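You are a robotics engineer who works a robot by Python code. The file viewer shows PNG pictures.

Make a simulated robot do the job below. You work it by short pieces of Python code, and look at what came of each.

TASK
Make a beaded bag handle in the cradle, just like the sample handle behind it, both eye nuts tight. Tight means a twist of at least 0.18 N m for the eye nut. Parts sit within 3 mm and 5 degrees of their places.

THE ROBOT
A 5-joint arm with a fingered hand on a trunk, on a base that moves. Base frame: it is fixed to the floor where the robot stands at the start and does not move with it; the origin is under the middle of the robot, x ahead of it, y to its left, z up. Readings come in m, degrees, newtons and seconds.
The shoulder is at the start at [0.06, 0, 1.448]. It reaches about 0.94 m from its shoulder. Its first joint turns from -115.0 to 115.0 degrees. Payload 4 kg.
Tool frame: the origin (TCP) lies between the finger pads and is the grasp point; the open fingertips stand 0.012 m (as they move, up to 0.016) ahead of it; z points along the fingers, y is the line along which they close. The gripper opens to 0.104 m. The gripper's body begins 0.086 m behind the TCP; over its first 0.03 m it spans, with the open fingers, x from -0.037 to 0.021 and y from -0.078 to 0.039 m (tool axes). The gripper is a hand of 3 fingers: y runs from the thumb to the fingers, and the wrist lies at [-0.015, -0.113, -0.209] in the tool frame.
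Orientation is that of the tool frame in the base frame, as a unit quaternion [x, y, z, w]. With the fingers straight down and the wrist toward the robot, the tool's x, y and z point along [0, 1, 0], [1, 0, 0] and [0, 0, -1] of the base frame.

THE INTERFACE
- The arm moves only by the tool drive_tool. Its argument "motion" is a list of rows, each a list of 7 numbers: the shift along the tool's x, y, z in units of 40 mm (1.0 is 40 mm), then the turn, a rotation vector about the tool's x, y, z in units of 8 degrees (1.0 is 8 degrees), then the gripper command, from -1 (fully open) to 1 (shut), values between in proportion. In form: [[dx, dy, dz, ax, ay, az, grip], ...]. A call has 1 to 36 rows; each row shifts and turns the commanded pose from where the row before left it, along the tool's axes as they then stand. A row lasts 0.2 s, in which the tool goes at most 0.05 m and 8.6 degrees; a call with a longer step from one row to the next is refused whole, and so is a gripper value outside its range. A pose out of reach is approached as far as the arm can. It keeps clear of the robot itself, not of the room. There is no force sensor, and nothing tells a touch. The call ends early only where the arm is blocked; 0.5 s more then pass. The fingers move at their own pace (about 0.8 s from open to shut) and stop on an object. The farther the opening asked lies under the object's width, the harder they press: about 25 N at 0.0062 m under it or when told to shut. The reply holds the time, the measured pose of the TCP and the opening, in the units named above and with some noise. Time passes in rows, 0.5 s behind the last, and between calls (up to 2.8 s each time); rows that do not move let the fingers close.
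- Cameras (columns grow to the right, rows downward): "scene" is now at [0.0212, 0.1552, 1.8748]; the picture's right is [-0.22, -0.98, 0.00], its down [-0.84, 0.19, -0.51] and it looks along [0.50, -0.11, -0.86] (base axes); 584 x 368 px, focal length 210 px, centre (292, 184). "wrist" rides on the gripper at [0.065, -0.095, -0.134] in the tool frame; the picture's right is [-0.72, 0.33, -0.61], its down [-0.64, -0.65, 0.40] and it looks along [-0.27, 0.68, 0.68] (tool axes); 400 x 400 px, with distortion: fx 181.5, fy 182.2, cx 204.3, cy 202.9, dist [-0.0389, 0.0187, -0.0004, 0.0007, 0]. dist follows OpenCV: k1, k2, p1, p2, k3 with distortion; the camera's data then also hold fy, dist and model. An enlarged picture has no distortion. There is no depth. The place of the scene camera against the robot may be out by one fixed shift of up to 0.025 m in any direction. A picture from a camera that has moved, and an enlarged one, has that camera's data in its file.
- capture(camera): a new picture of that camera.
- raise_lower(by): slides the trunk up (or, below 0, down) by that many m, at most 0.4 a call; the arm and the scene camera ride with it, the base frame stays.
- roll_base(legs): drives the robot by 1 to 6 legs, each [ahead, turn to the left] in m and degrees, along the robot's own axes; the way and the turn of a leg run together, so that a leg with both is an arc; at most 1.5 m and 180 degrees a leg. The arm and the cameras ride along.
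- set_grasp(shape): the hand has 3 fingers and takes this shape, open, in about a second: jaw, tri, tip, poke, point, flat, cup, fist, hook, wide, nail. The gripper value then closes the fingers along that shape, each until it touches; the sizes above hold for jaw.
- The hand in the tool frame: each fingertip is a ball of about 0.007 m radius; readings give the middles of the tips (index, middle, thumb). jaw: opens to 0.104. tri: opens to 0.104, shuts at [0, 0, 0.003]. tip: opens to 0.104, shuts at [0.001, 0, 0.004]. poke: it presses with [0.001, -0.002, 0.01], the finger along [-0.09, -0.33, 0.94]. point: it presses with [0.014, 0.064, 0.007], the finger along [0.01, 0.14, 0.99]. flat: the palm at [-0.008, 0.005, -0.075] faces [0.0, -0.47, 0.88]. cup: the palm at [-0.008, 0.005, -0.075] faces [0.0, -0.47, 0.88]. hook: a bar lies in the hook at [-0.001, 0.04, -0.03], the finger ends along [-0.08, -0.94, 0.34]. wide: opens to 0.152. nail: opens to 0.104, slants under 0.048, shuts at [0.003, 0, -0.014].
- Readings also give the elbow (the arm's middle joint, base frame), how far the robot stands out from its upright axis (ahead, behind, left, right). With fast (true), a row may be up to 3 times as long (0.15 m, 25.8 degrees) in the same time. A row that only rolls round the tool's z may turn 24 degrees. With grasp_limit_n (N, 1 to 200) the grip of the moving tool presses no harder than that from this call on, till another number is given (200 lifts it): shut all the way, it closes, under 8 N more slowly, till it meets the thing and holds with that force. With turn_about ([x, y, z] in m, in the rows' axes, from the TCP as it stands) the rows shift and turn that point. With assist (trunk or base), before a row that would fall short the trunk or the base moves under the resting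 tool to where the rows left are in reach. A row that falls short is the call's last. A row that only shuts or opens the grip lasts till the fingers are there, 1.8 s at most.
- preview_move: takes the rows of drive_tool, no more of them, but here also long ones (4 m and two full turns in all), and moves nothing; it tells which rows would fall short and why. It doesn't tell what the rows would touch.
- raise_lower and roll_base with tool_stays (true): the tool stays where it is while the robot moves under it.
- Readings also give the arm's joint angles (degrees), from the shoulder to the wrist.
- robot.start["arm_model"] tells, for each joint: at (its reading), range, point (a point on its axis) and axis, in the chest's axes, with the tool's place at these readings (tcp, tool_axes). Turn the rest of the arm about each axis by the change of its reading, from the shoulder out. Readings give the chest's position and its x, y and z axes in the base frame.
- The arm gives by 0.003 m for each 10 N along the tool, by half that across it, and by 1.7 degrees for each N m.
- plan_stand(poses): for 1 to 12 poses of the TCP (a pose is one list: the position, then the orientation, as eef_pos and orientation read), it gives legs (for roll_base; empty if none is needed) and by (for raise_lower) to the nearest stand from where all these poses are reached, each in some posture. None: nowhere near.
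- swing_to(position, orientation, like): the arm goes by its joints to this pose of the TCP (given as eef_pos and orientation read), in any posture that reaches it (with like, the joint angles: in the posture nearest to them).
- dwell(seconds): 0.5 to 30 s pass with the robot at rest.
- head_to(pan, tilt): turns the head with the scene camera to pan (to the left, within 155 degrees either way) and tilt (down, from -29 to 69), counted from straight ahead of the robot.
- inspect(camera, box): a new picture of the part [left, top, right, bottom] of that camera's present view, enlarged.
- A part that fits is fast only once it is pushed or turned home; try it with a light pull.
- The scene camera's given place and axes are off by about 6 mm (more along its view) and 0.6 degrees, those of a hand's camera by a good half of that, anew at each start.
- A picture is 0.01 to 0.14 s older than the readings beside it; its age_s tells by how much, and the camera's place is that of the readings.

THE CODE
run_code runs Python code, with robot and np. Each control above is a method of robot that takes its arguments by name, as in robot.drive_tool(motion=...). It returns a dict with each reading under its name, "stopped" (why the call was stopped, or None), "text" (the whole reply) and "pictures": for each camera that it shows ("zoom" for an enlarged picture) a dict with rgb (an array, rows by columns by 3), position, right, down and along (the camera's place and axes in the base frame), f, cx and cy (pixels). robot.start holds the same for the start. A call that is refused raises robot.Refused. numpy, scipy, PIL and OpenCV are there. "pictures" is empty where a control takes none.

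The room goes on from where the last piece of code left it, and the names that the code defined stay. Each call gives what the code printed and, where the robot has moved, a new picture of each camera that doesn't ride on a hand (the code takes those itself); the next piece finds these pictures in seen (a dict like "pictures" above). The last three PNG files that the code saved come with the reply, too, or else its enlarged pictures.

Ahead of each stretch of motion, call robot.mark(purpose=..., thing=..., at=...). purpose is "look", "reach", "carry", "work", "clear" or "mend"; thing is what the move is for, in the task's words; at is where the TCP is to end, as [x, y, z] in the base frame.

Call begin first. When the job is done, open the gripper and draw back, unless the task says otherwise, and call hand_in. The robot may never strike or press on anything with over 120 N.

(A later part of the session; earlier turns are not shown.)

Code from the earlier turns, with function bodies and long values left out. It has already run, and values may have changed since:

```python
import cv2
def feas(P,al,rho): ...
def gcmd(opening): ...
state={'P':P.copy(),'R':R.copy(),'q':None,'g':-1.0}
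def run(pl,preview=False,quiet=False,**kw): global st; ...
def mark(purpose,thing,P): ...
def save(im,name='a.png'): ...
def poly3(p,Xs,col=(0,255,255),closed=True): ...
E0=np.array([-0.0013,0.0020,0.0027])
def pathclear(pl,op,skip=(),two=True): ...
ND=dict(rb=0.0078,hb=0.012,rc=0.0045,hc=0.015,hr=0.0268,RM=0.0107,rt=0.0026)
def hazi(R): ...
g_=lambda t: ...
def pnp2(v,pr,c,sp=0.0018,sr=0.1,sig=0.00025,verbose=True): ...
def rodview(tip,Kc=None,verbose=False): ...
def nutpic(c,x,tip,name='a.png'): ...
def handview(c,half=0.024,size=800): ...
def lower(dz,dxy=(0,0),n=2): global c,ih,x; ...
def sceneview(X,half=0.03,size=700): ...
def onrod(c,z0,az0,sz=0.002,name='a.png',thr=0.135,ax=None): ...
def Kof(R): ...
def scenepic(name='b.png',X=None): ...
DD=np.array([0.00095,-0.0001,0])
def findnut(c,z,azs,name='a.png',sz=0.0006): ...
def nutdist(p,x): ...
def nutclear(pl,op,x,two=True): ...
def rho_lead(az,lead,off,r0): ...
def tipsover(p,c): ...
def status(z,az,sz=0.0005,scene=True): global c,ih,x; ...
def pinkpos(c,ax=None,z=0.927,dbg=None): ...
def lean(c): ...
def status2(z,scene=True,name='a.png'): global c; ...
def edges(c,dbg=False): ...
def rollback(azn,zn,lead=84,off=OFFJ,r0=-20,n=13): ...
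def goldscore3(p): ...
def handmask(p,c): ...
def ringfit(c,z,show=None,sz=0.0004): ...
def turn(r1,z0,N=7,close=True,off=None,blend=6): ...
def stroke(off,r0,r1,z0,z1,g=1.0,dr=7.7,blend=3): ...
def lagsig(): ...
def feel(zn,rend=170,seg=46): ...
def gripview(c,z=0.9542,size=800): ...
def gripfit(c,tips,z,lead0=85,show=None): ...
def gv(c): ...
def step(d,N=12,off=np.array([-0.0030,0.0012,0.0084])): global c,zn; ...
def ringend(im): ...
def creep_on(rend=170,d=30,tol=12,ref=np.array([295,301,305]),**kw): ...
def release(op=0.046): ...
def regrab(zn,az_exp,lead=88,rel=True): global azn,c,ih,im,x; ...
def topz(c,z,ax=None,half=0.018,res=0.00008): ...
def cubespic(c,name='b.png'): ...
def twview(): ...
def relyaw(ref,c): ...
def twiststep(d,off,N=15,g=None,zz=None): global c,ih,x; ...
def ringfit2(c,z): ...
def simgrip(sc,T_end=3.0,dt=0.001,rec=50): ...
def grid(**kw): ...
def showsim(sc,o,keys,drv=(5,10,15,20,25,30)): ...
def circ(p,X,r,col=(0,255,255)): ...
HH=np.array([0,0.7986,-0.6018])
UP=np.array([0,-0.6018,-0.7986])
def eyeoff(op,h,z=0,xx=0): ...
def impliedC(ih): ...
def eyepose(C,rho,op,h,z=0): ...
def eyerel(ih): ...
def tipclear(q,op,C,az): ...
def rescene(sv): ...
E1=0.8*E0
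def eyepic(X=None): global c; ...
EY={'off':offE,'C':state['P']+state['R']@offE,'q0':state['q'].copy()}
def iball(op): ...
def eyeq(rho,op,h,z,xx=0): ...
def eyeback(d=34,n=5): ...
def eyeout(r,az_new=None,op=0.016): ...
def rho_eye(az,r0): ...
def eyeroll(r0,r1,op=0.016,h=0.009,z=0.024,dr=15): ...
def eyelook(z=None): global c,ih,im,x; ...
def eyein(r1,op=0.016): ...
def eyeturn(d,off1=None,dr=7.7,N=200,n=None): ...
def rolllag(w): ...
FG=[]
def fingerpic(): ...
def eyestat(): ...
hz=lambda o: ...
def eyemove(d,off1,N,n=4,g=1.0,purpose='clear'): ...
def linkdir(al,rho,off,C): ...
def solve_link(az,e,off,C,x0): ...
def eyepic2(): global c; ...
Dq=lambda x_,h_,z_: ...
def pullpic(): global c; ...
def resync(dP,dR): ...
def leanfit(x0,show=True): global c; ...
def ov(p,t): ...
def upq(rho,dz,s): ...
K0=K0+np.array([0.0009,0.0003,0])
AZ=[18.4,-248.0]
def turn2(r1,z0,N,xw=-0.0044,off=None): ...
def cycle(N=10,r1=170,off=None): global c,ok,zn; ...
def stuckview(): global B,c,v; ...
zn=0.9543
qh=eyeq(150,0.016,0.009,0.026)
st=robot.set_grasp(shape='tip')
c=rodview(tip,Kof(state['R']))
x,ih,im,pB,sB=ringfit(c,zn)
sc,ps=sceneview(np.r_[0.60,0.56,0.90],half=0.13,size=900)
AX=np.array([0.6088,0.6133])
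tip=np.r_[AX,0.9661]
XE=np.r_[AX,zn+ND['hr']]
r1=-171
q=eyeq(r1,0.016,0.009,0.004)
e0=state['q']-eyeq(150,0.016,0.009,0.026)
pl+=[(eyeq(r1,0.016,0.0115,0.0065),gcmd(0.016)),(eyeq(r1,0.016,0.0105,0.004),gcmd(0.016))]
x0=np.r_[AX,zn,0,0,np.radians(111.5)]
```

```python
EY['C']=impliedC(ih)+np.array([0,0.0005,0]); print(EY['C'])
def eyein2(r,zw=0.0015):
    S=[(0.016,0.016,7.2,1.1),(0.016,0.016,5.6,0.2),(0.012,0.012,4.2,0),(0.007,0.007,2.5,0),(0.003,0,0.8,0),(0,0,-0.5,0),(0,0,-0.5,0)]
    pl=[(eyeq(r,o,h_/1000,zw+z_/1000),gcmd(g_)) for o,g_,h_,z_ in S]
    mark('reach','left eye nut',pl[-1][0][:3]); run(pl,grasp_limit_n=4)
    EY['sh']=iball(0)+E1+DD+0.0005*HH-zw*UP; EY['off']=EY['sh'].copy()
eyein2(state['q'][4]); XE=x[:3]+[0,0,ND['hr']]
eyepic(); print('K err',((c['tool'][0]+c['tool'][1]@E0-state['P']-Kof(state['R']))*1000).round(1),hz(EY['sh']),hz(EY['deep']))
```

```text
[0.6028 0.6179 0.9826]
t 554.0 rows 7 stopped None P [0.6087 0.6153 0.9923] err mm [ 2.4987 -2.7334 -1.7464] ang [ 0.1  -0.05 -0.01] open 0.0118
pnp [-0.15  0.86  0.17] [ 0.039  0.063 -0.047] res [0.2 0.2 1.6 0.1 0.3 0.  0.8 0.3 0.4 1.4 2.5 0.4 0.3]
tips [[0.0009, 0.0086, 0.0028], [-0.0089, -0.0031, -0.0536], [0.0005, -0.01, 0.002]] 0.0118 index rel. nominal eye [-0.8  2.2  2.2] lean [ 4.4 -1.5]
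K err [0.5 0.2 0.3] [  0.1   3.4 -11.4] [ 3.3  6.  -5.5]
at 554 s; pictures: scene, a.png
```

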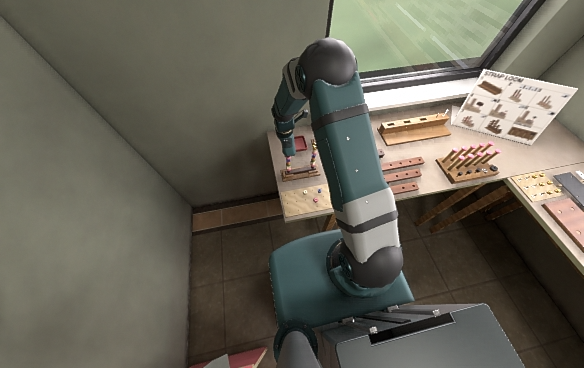

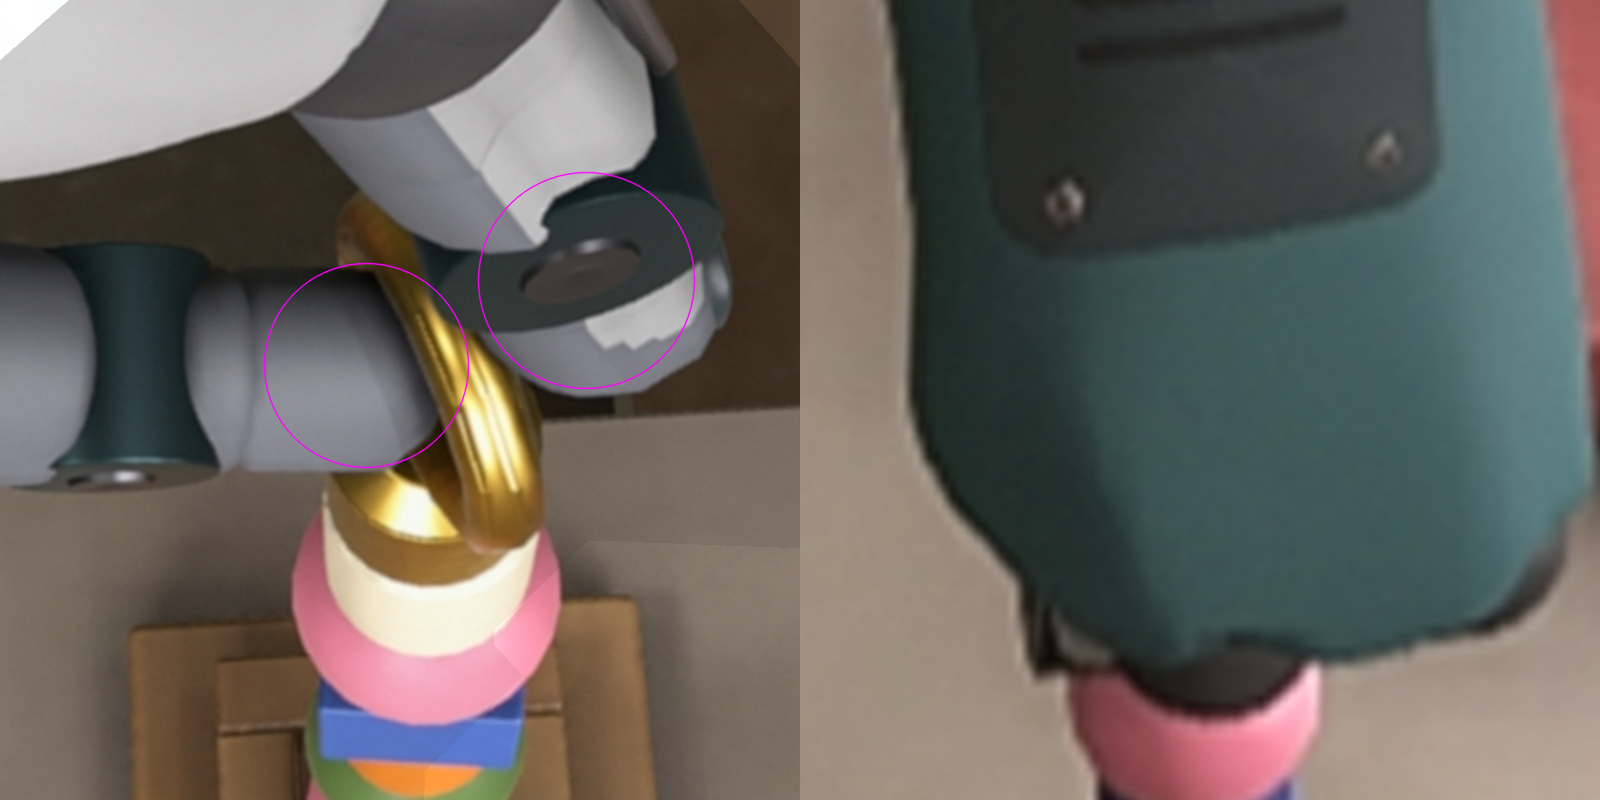

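```python
EY['C']=EY['C']+np.array([0.0003,-0.0010,0])
def eyein3(r,S,zw=0.0015,purpose='reach',N=4):
    pl=[(eyeq(r,o,h_/1000,zw+z_/1000,xx/1000),gcmd(g_)) for o,g_,h_,z_,xx in S]
    mark(purpose,'left eye nut',pl[-1][0][:3]); run(pl,grasp_limit_n=N)
    EY['sh']=iball(0)+E1+DD+0.0005*HH-zw*UP; EY['off']=EY['sh'].copy()
eyein3(state['q'][4],[(0.012,0.013,5.5,0,1.2),(0.013,0.013,5.5,0,2.6),(0.008,0.008,3.2,0,1.6),(0.004,0,1.4,0,0.7),(0.001,0,0.2,0,0.1),(0,0,-0.5,0,0),(0,0,-0.5,0,0)],purpose='mend')
eyepic(); print('K err',((c['tool'][0]+c['tool'][1]@E0-state['P']-Kof(state['R']))*1000).round(1))
```

```text
t 555.5 rows 7 stopped None P [0.6082 0.6134 0.9923] err mm [ 1.686  -3.6392 -1.7464] ang [ 0.09 -0.   -0.17] open 0.0076
pnp [-0.07  0.43  0.31] [ 0.01   0.071 -0.098] res [0.2 0.2 1.6 0.1 0.3 0.2 1.1 0.2 0.4 0.6 2.3 1.4 2.6 0.5 0.3]
tips [[0.0013, 0.0091, 0.0035], [-0.0081, -0.0045, -0.0508], [-0.0002, -0.0085, 0.0021]] 0.0076 index rel. nominal eye [1.4 2.  1.5] lean [ 2.4 -1.9]
K err [ 0.3 -0.6  0.4]
at 556 s; pictures: scene, a.png
```

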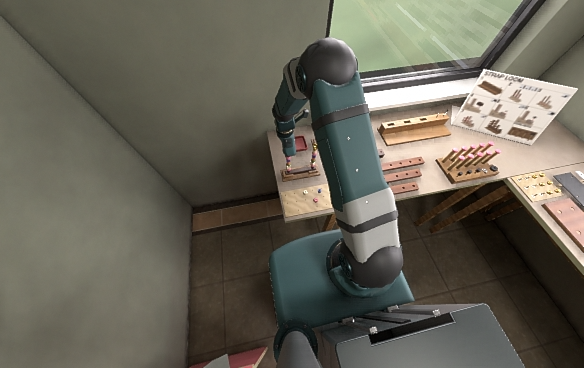

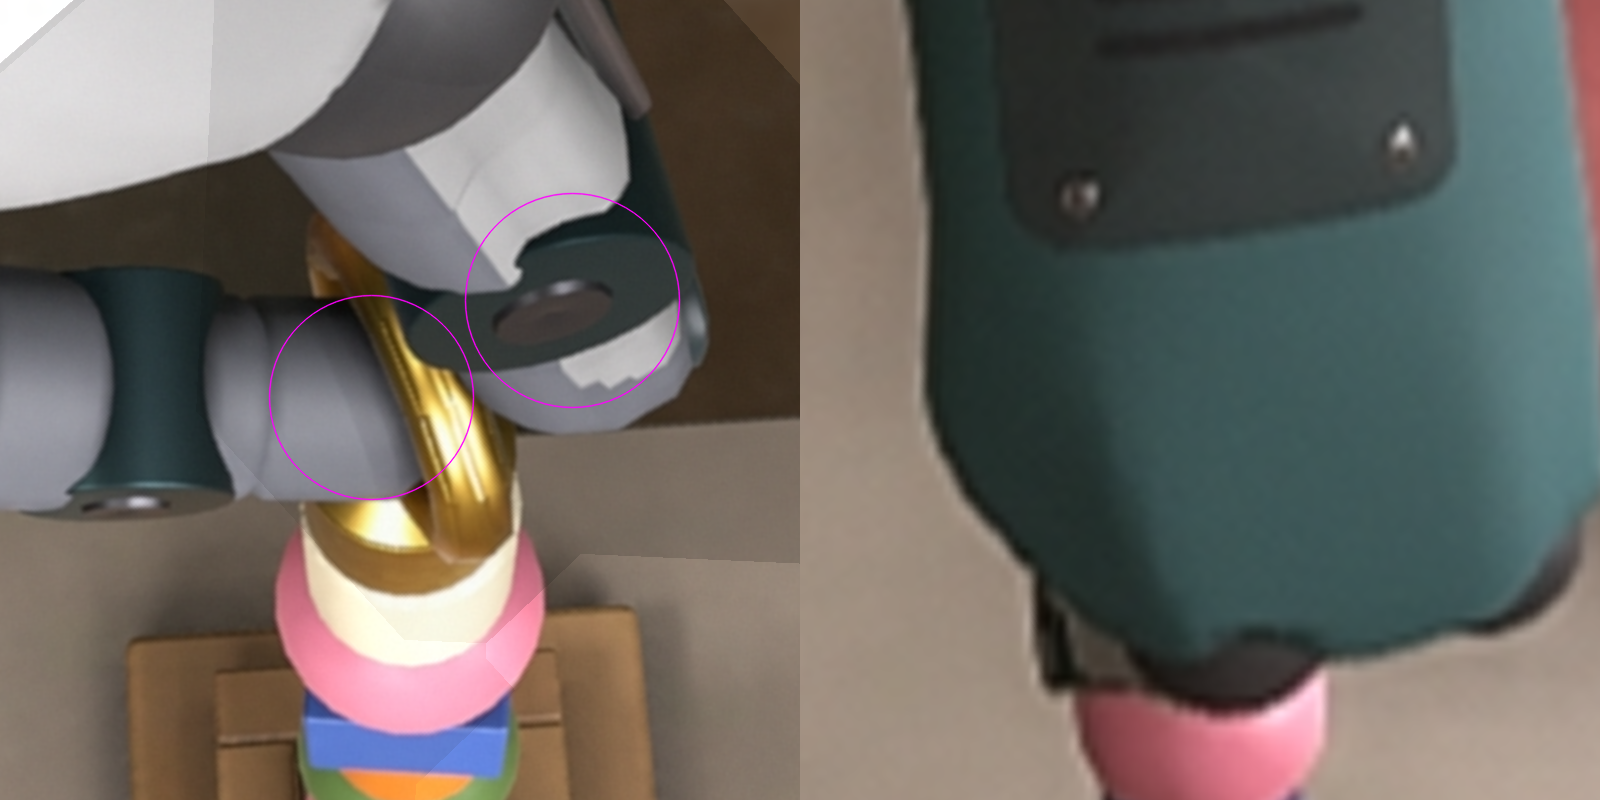

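```python
mark('reach','left eye nut',state['P']); run([(state['q'].copy(),1.0)],grasp_limit_n=6)
eyepic(); print('K err',((c['tool'][0]+c['tool'][1]@E0-state['P']-Kof(state['R']))*1000).round(1))
```

```text
t 555.8 rows 1 stopped None P [0.6082 0.6135 0.9922] err mm [ 1.7226 -3.5026 -1.8464] ang [ 0.09 -0.   -0.17] open 0.0075
pnp [-0.08  0.52  0.24] [ 0.012  0.065 -0.108] res [0.1 0.2 1.5 0.1 0.2 0.1 1.1 0.  0.4 2.3 1.2 2.6 0.6 0.3]
tips [[0.0009, 0.0084, 0.0028], [-0.0082, -0.0052, -0.053], [-0.0002, -0.0085, 0.0021]] 0.0075 index rel. nominal eye [0.9 1.9 2.3] lean [ 2.5 -1.8]
K err [ 0.4 -0.5  0.4]
at 556 s; pictures: scene, a.png
```

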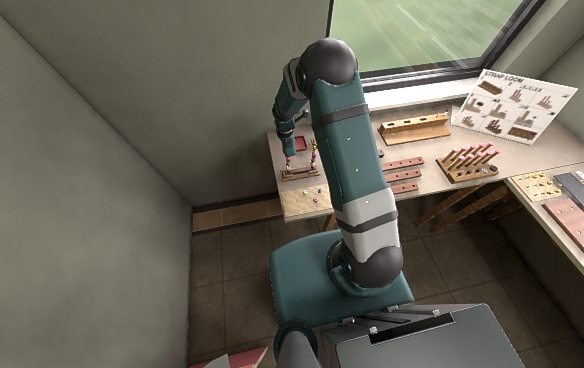

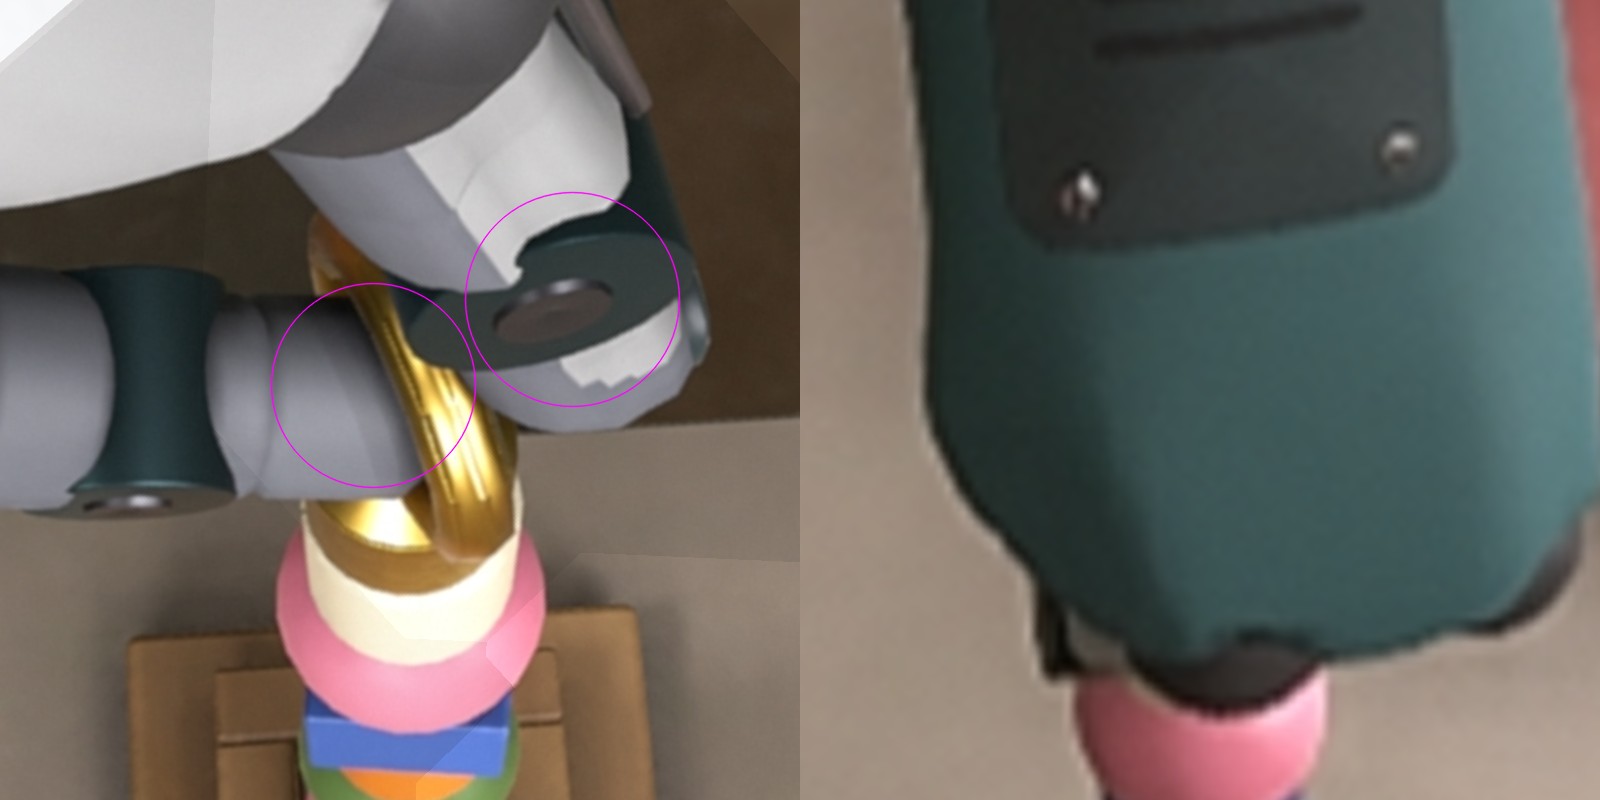

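```python
r=state['q'][4]
pl=[(eyeq(r,0,-0.0003,0.0007),1.0),(eyeq(r,0,0.0,0.0001),1.0),(eyeq(r,0,0.0,0.0001),1.0)]
mark('reach','left eye nut',pl[-1][0][:3]); run(pl,grasp_limit_n=6)
EY['sh']=iball(0)+E1+DD-0.0001*UP; EY['off']=EY['sh'].copy()
eyepic(); print('K err',((c['tool'][0]+c['tool'][1]@E0-state['P']-Kof(state['R']))*1000).round(1))
```

```text
t 556.9 rows 3 stopped None P [0.6095 0.6153 0.991 ] err mm [ 3.5046 -1.7195 -1.6464] ang [ 0.09 -0.   -0.18] open 0.0064
pnp [-0.41 -0.19  0.11] [-0.025  0.071 -0.042] res [0.  0.1 1.5 0.1 0.2 0.1 0.1 0.4 1.9 1.3 2.7 0.5 0.3]
tips [[0.0007, 0.0081, 0.0034], [-0.0077, -0.0021, -0.0561], [0.0007, -0.0071, 0.0022]] 0.0064 index rel. nominal eye [1.  1.6 0.5] lean [ 0.6 -3. ]
K err [ 0.5 -0.8  0.2]
at 557 s; pictures: scene, a.png
```

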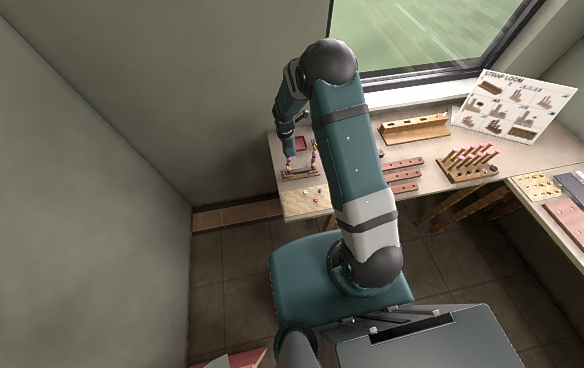

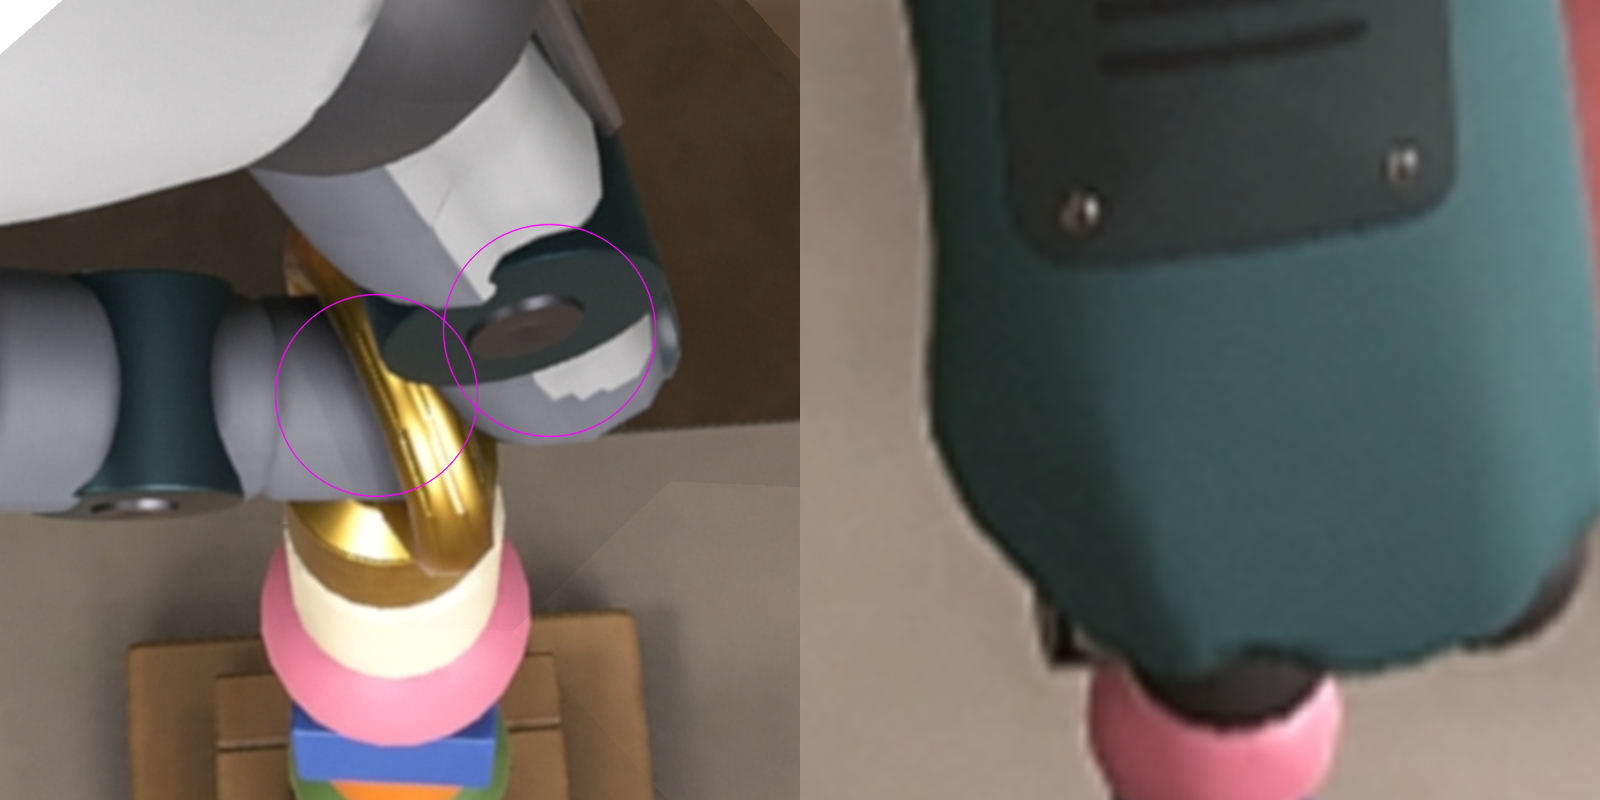

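```python
r=state['q'][4]; EY['C']=EY['C']+np.array([0,0.0012,0])
pl=[(eyeq(r,0,0.0,-0.0006),1.0),(eyeq(r,0,0.0,-0.0011),1.0),(eyeq(r,0,0.0,-0.0011),1.0)]
mark('reach','left eye nut',pl[-1][0][:3]); run(pl,grasp_limit_n=7)
EY['sh']=iball(0)+E1+DD+0.0011*UP; EY['off']=EY['sh'].copy()
eyepic(); print('K err',((c['tool'][0]+c['tool'][1]@E0-state['P']-Kof(state['R']))*1000).round(1))
```

```text
t 557.7 rows 3 stopped None P [0.6085 0.6147 0.9906] err mm [ 2.4657 -3.526  -0.8465] ang [ 0.05 -0.07  0.12] open 0.0046
pnp [-0.18  0.01 -0.14] [-0.008  0.047 -0.085] res [0.1 0.1 1.5 0.1 0.2 0.2 0.5 1.8 1.6 2.8 1.2 0.4]
tips [[0.0007, 0.0069, 0.0035], [-0.0077, -0.0021, -0.0561], [0.002, -0.0055, 0.0022]] 0.0046 index rel. nominal eye [ 0.1  0.6 -0. ] lean [-0.5 -2.5]
K err [ 0.5 -1.1  0.2]
at 558 s; pictures: scene, a.png
```

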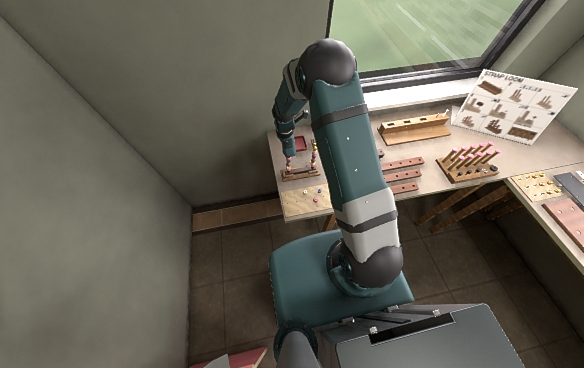

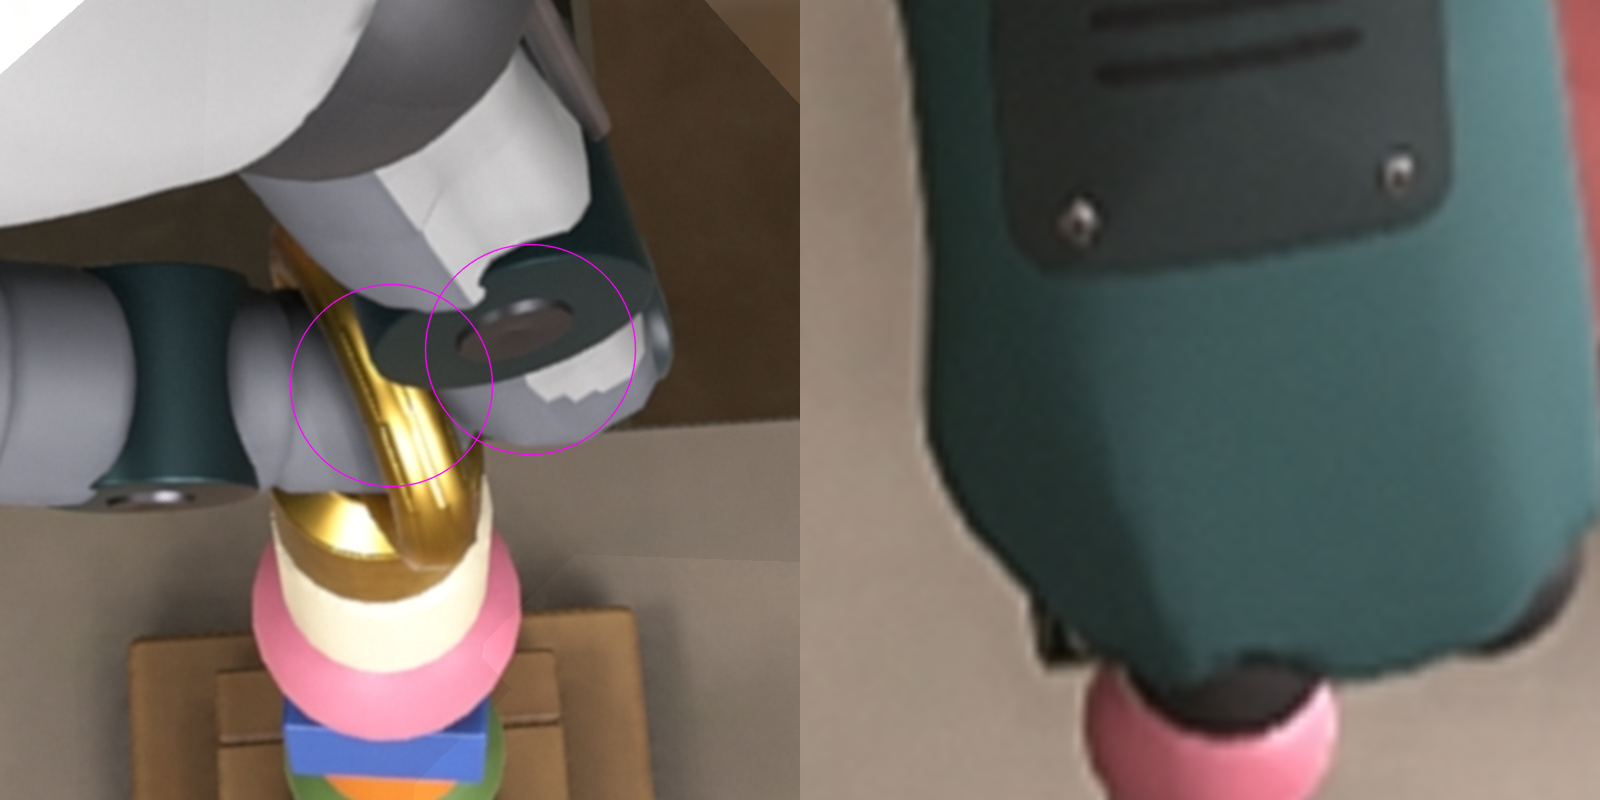

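```python
print(hz(EY['off']))
eyemove(0,EY['off']+0.0015*UP+0.0005*HH,12,n=2,purpose='reach')
eyepic(); print('K err',((c['tool'][0]+c['tool'][1]@E0-state['P']-Kof(state['R']))*1000).round(1),hz(EY['off']))
print(len(FG)); FG.append(fingerpic()); save(np.hstack([FG[0],FG[1],FG[-2],FG[-1]]),'b.png')
```

```text
[ 0.1  2.9 -8.8]
t 558.6 rows 2 stopped None P [0.6105 0.6158 0.9888] err mm [ 3.9576 -2.3807 -1.1465] ang [ 0.05 -0.07  0.13] open 0.0039
pnp [-0.38  0.15  0.13] [0.003 0.075 0.032] res [0.1 0.2 1.5 0.2 0.2 0.1 0.9 0.2 1.9 1.6 2.7 1.  0.3]
tips [[0.0021, 0.0049, 0.003], [-0.0088, -0.0014, -0.0572], [0.002, -0.0055, 0.0022]] 0.0039 index rel. nominal eye [ 0.9 -1.2  0.3] lean [ 0.6 -2.2]
K err [ 0.5 -0.5  0.4] [ 0.1  3.4 -7.3]
3
at 559 s; pictures: scene, a.png, b.png
```

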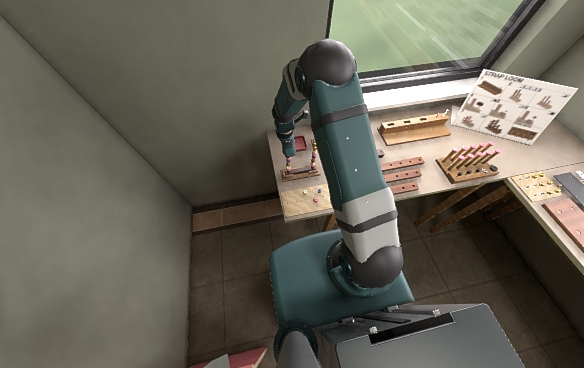

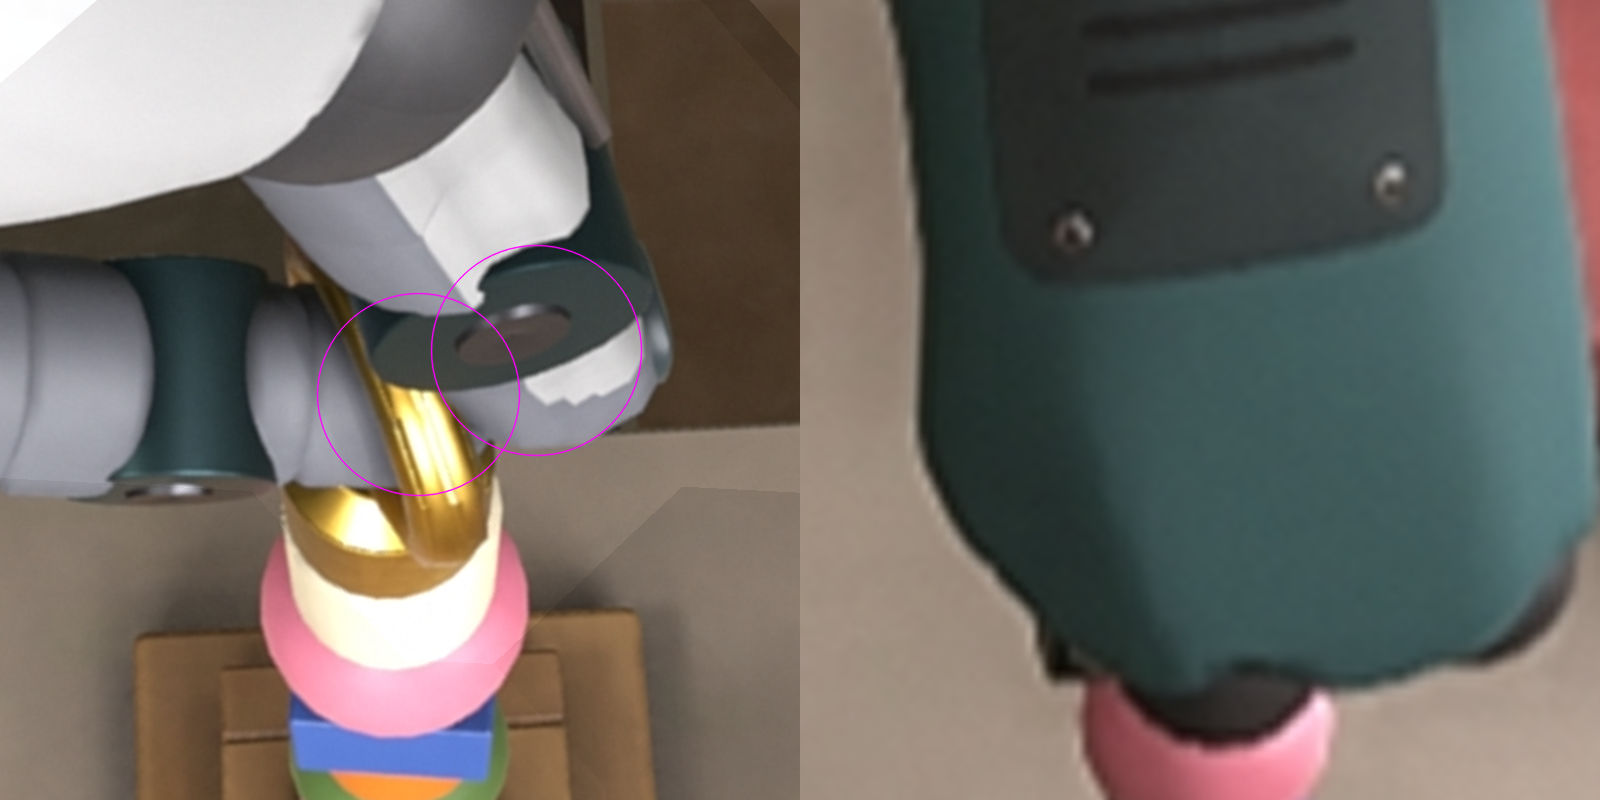

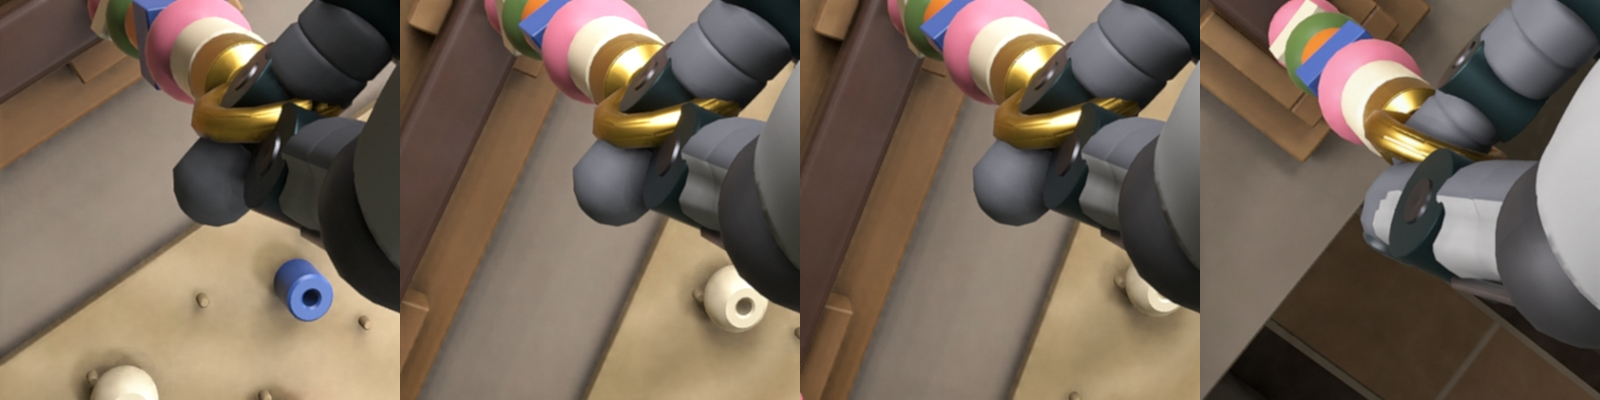

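```python
eyeturn(55,N=12)
eyepic(); print('K err',((c['tool'][0]+c['tool'][1]@E0-state['P']-Kof(state['R']))*1000).round(1),hz(EY['off']))
FG.append(fingerpic()); save(np.hstack([FG[0],FG[-2],FG[-1]]),'b.png')
```

```text
t 560.7 rows 8 stopped None P [0.6081 0.6138 0.9871] err mm [ 2.5364 -2.0161 -2.8465] ang [-0.07  0.01 -0.28] open 0.003
pnp [-0.11  0.28 -0.32] [ 0.019  0.036 -0.063] res [0.3 0.3 1.5 0.1 0.2 0.1 1.1 0.6 0.4 0.2 0.6 1.5 1.1 0.4 1.7 0.2]
tips [[0.0022, 0.0043, 0.003], [-0.009, -0.0023, -0.0578], [0.0003, -0.0042, 0.0023]] 0.003 index rel. nominal eye [ 0.9 -0.7 -0.3] lean [-4.1  1.3]
K err [ 0.6 -0.3 -0.5] [ 0.1  3.4 -7.3]
at 561 s; pictures: scene, a.png, b.png
```

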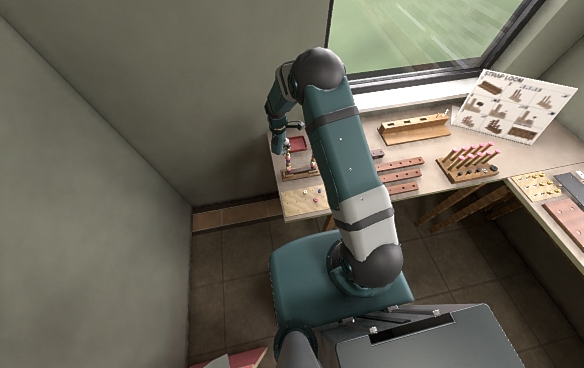

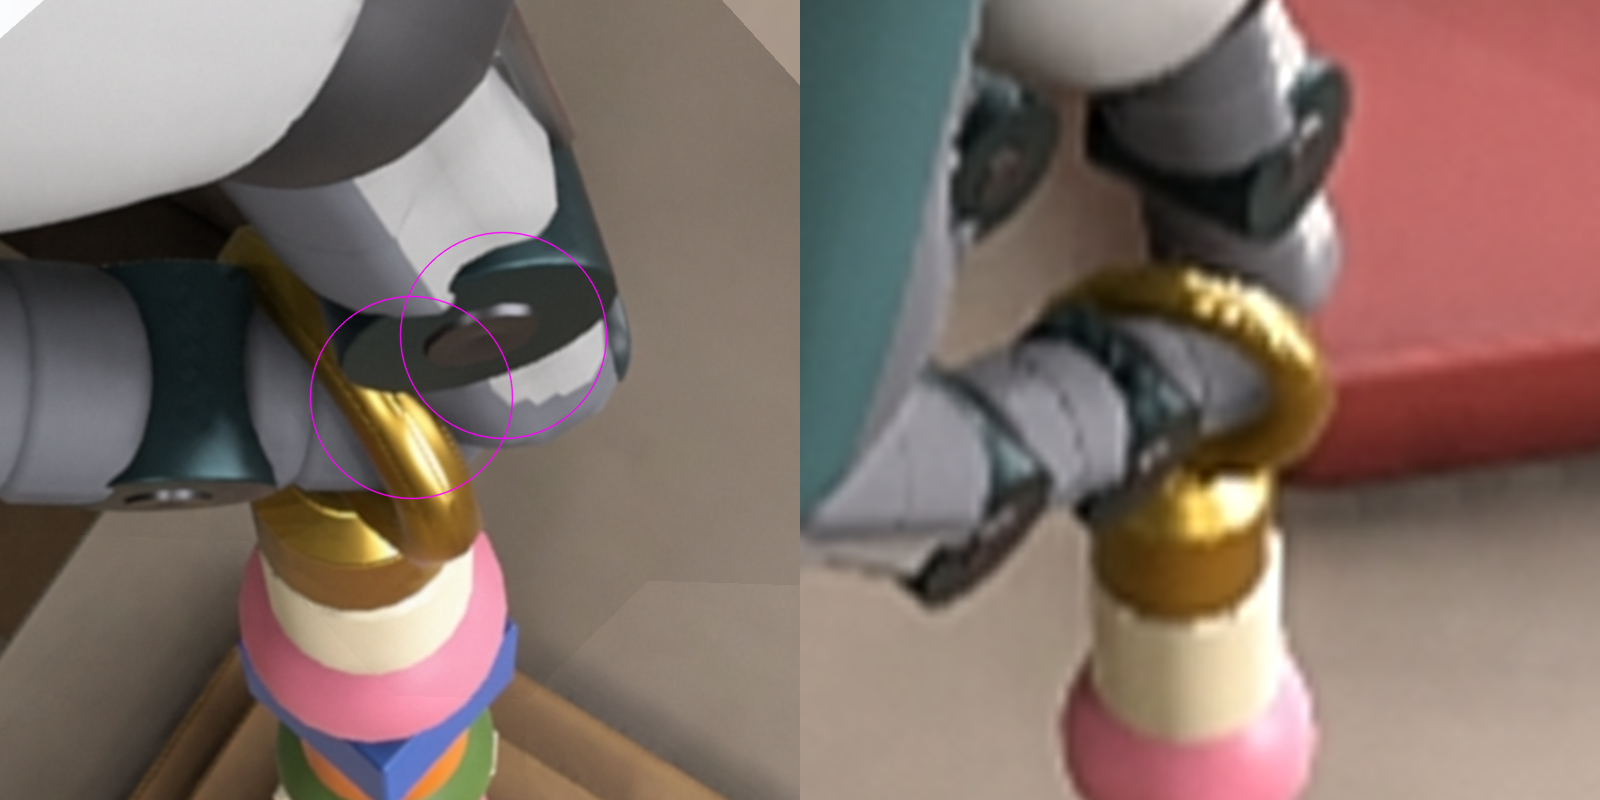

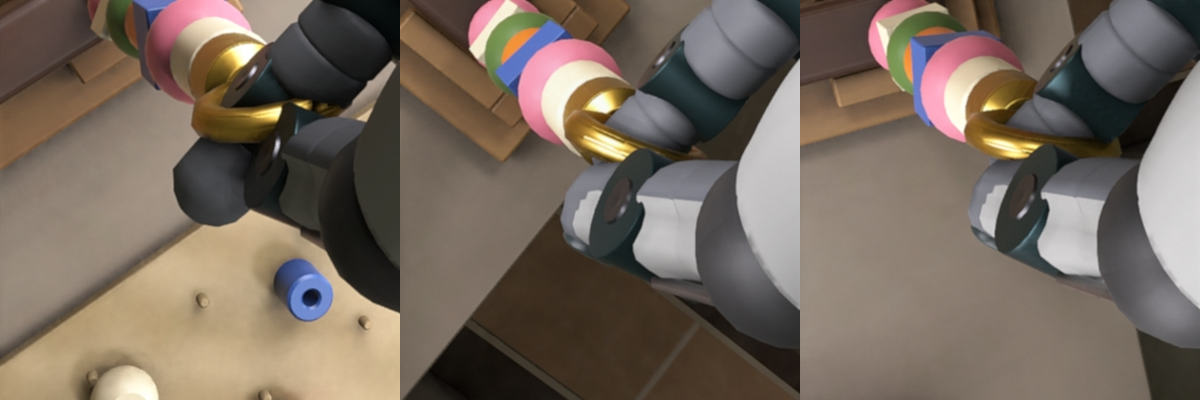

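```python
EY['C']=EY['C']-[0,0,0.0002]
eyeturn(95,EY['off']+0.003*HH+np.array([0.0008,0,0]),N=12)
def eyerep():
    eyepic(); e=lean(c); R=state['R']; hh=R@HH; print('K err',((c['tool'][0]+c['tool'][1]@E0-state['P']-Kof(state['R']))*1000).round(1),'off',hz(EY['off']),'lean x,h',round(e@R[:2,0]*1000,1),round(e@hh[:2]*1000,1),'rho',round(state['q'][4],1),'lag',rolllag(twview())[[3,6]],round(st['joint angles'][6]-state['q'][4],2))
    FG.append(fingerpic()); save(np.hstack([FG[0]]+FG[-3:]),'b.png')
eyerep()
```

```text
t 563.9 rows 13 stopped None P [0.6018 0.6101 0.9883] err mm [ 3.942  -3.4453 -1.4465] ang [-0.18  0.22 -0.07] open 0.0
pnp [ 0.01 -0.64 -0.91] [ 0.108  0.017 -0.011] res [0.5 0.3 1.5 0.2 0.4 0.4 0.2 2.8 0.2 0.2]
tips [[0.0017, 0.0049, 0.0035], [-0.009, -0.0023, -0.0578], [0.0, -0.0031, 0.0026]] 0.0 index rel. nominal eye [ 0.1 -4.6 -1.6] lean [0.5 2.1]
K err [ 1.1 -1.4 -0.8] off [ 0.9  6.4 -7.3] lean x,h 1.6 1.4 rho -21.0 lag [ 0.01 -0.07] -0.3
at 564 s; pictures: scene, a.png, b.png
```

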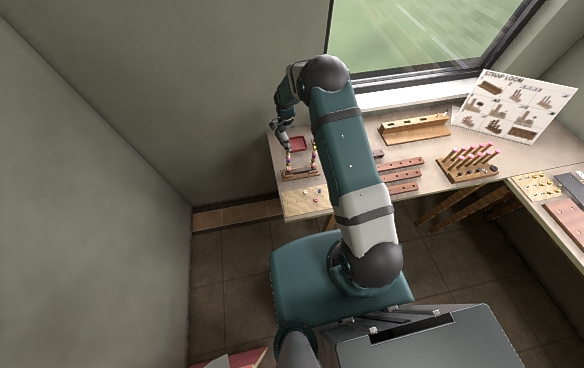

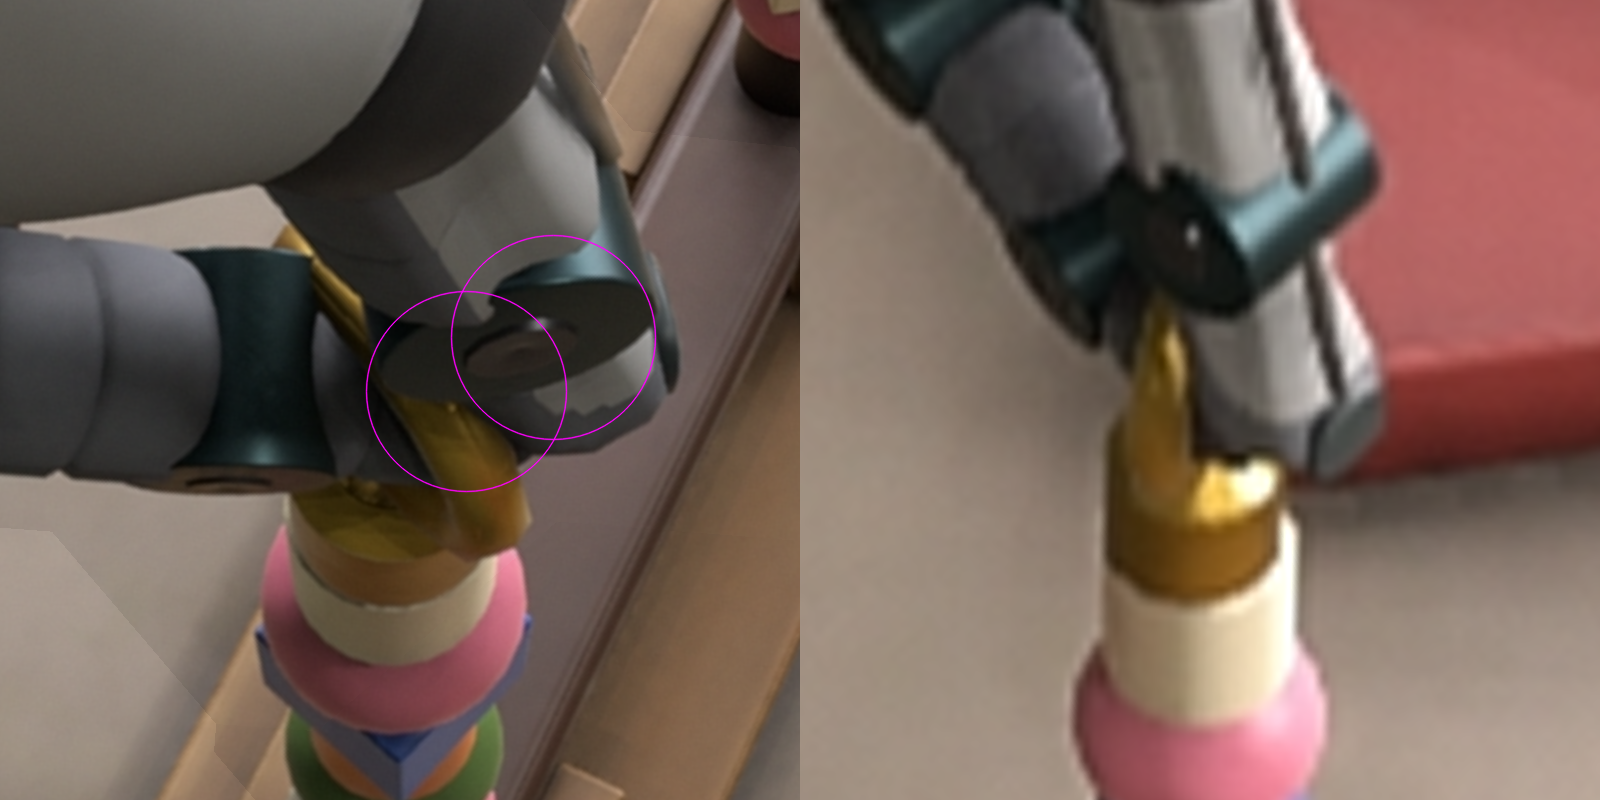

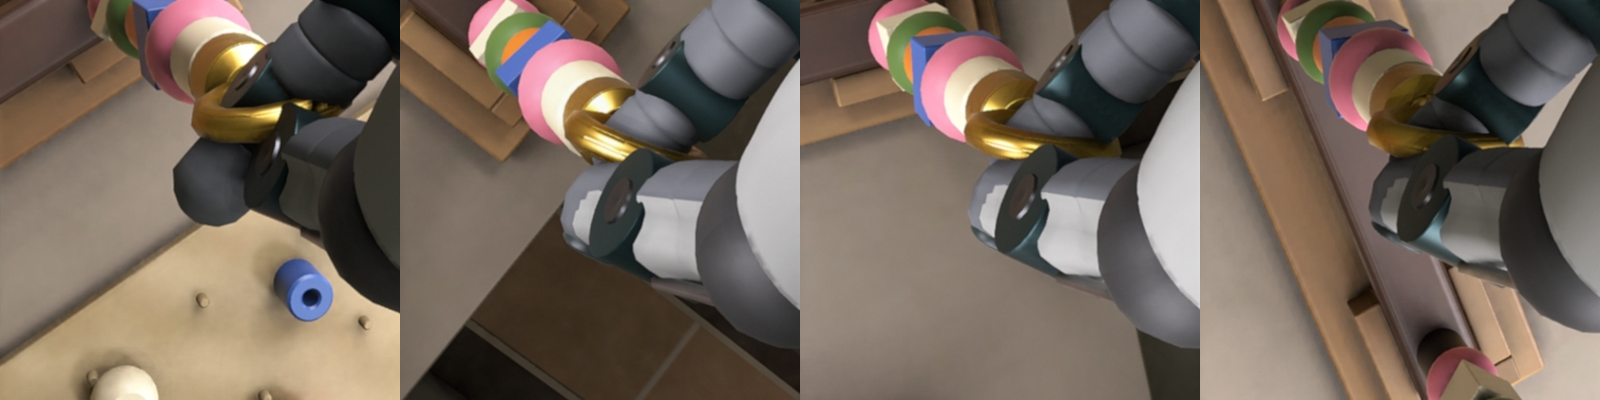

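```python
EY['C']=EY['C']-[0,0,0.0001]
eyeturn(75,EY['off']+0.0005*HH,N=12); eyerep()
```

```text
t 566.4 rows 10 stopped None P [0.6011 0.6193 0.9886] err mm [ 3.4256 -3.1527 -1.0465] ang [-0.05  0.22 -0.05] open 0.0
pnp [-0.06 -0.23 -0.07] [-0.007  0.002  0.022] res [0.5 0.2 0.1 1.1]
tips [[0.0019, 0.0038, 0.0037], [-0.009, -0.0023, -0.0578], [0.0008, -0.0031, 0.002]] 0.0 index rel. nominal eye [ 0.8 -6.2 -0.1] lean [ 3.8 -1.2]
K err [ 1.  -1.2  0.3] off [ 0.9  6.9 -7.3] lean x,h 2.2 3.4 rho 54.0 lag [-0.01 -0.05] -0.3
at 566 s; pictures: scene, a.png, b.png
```

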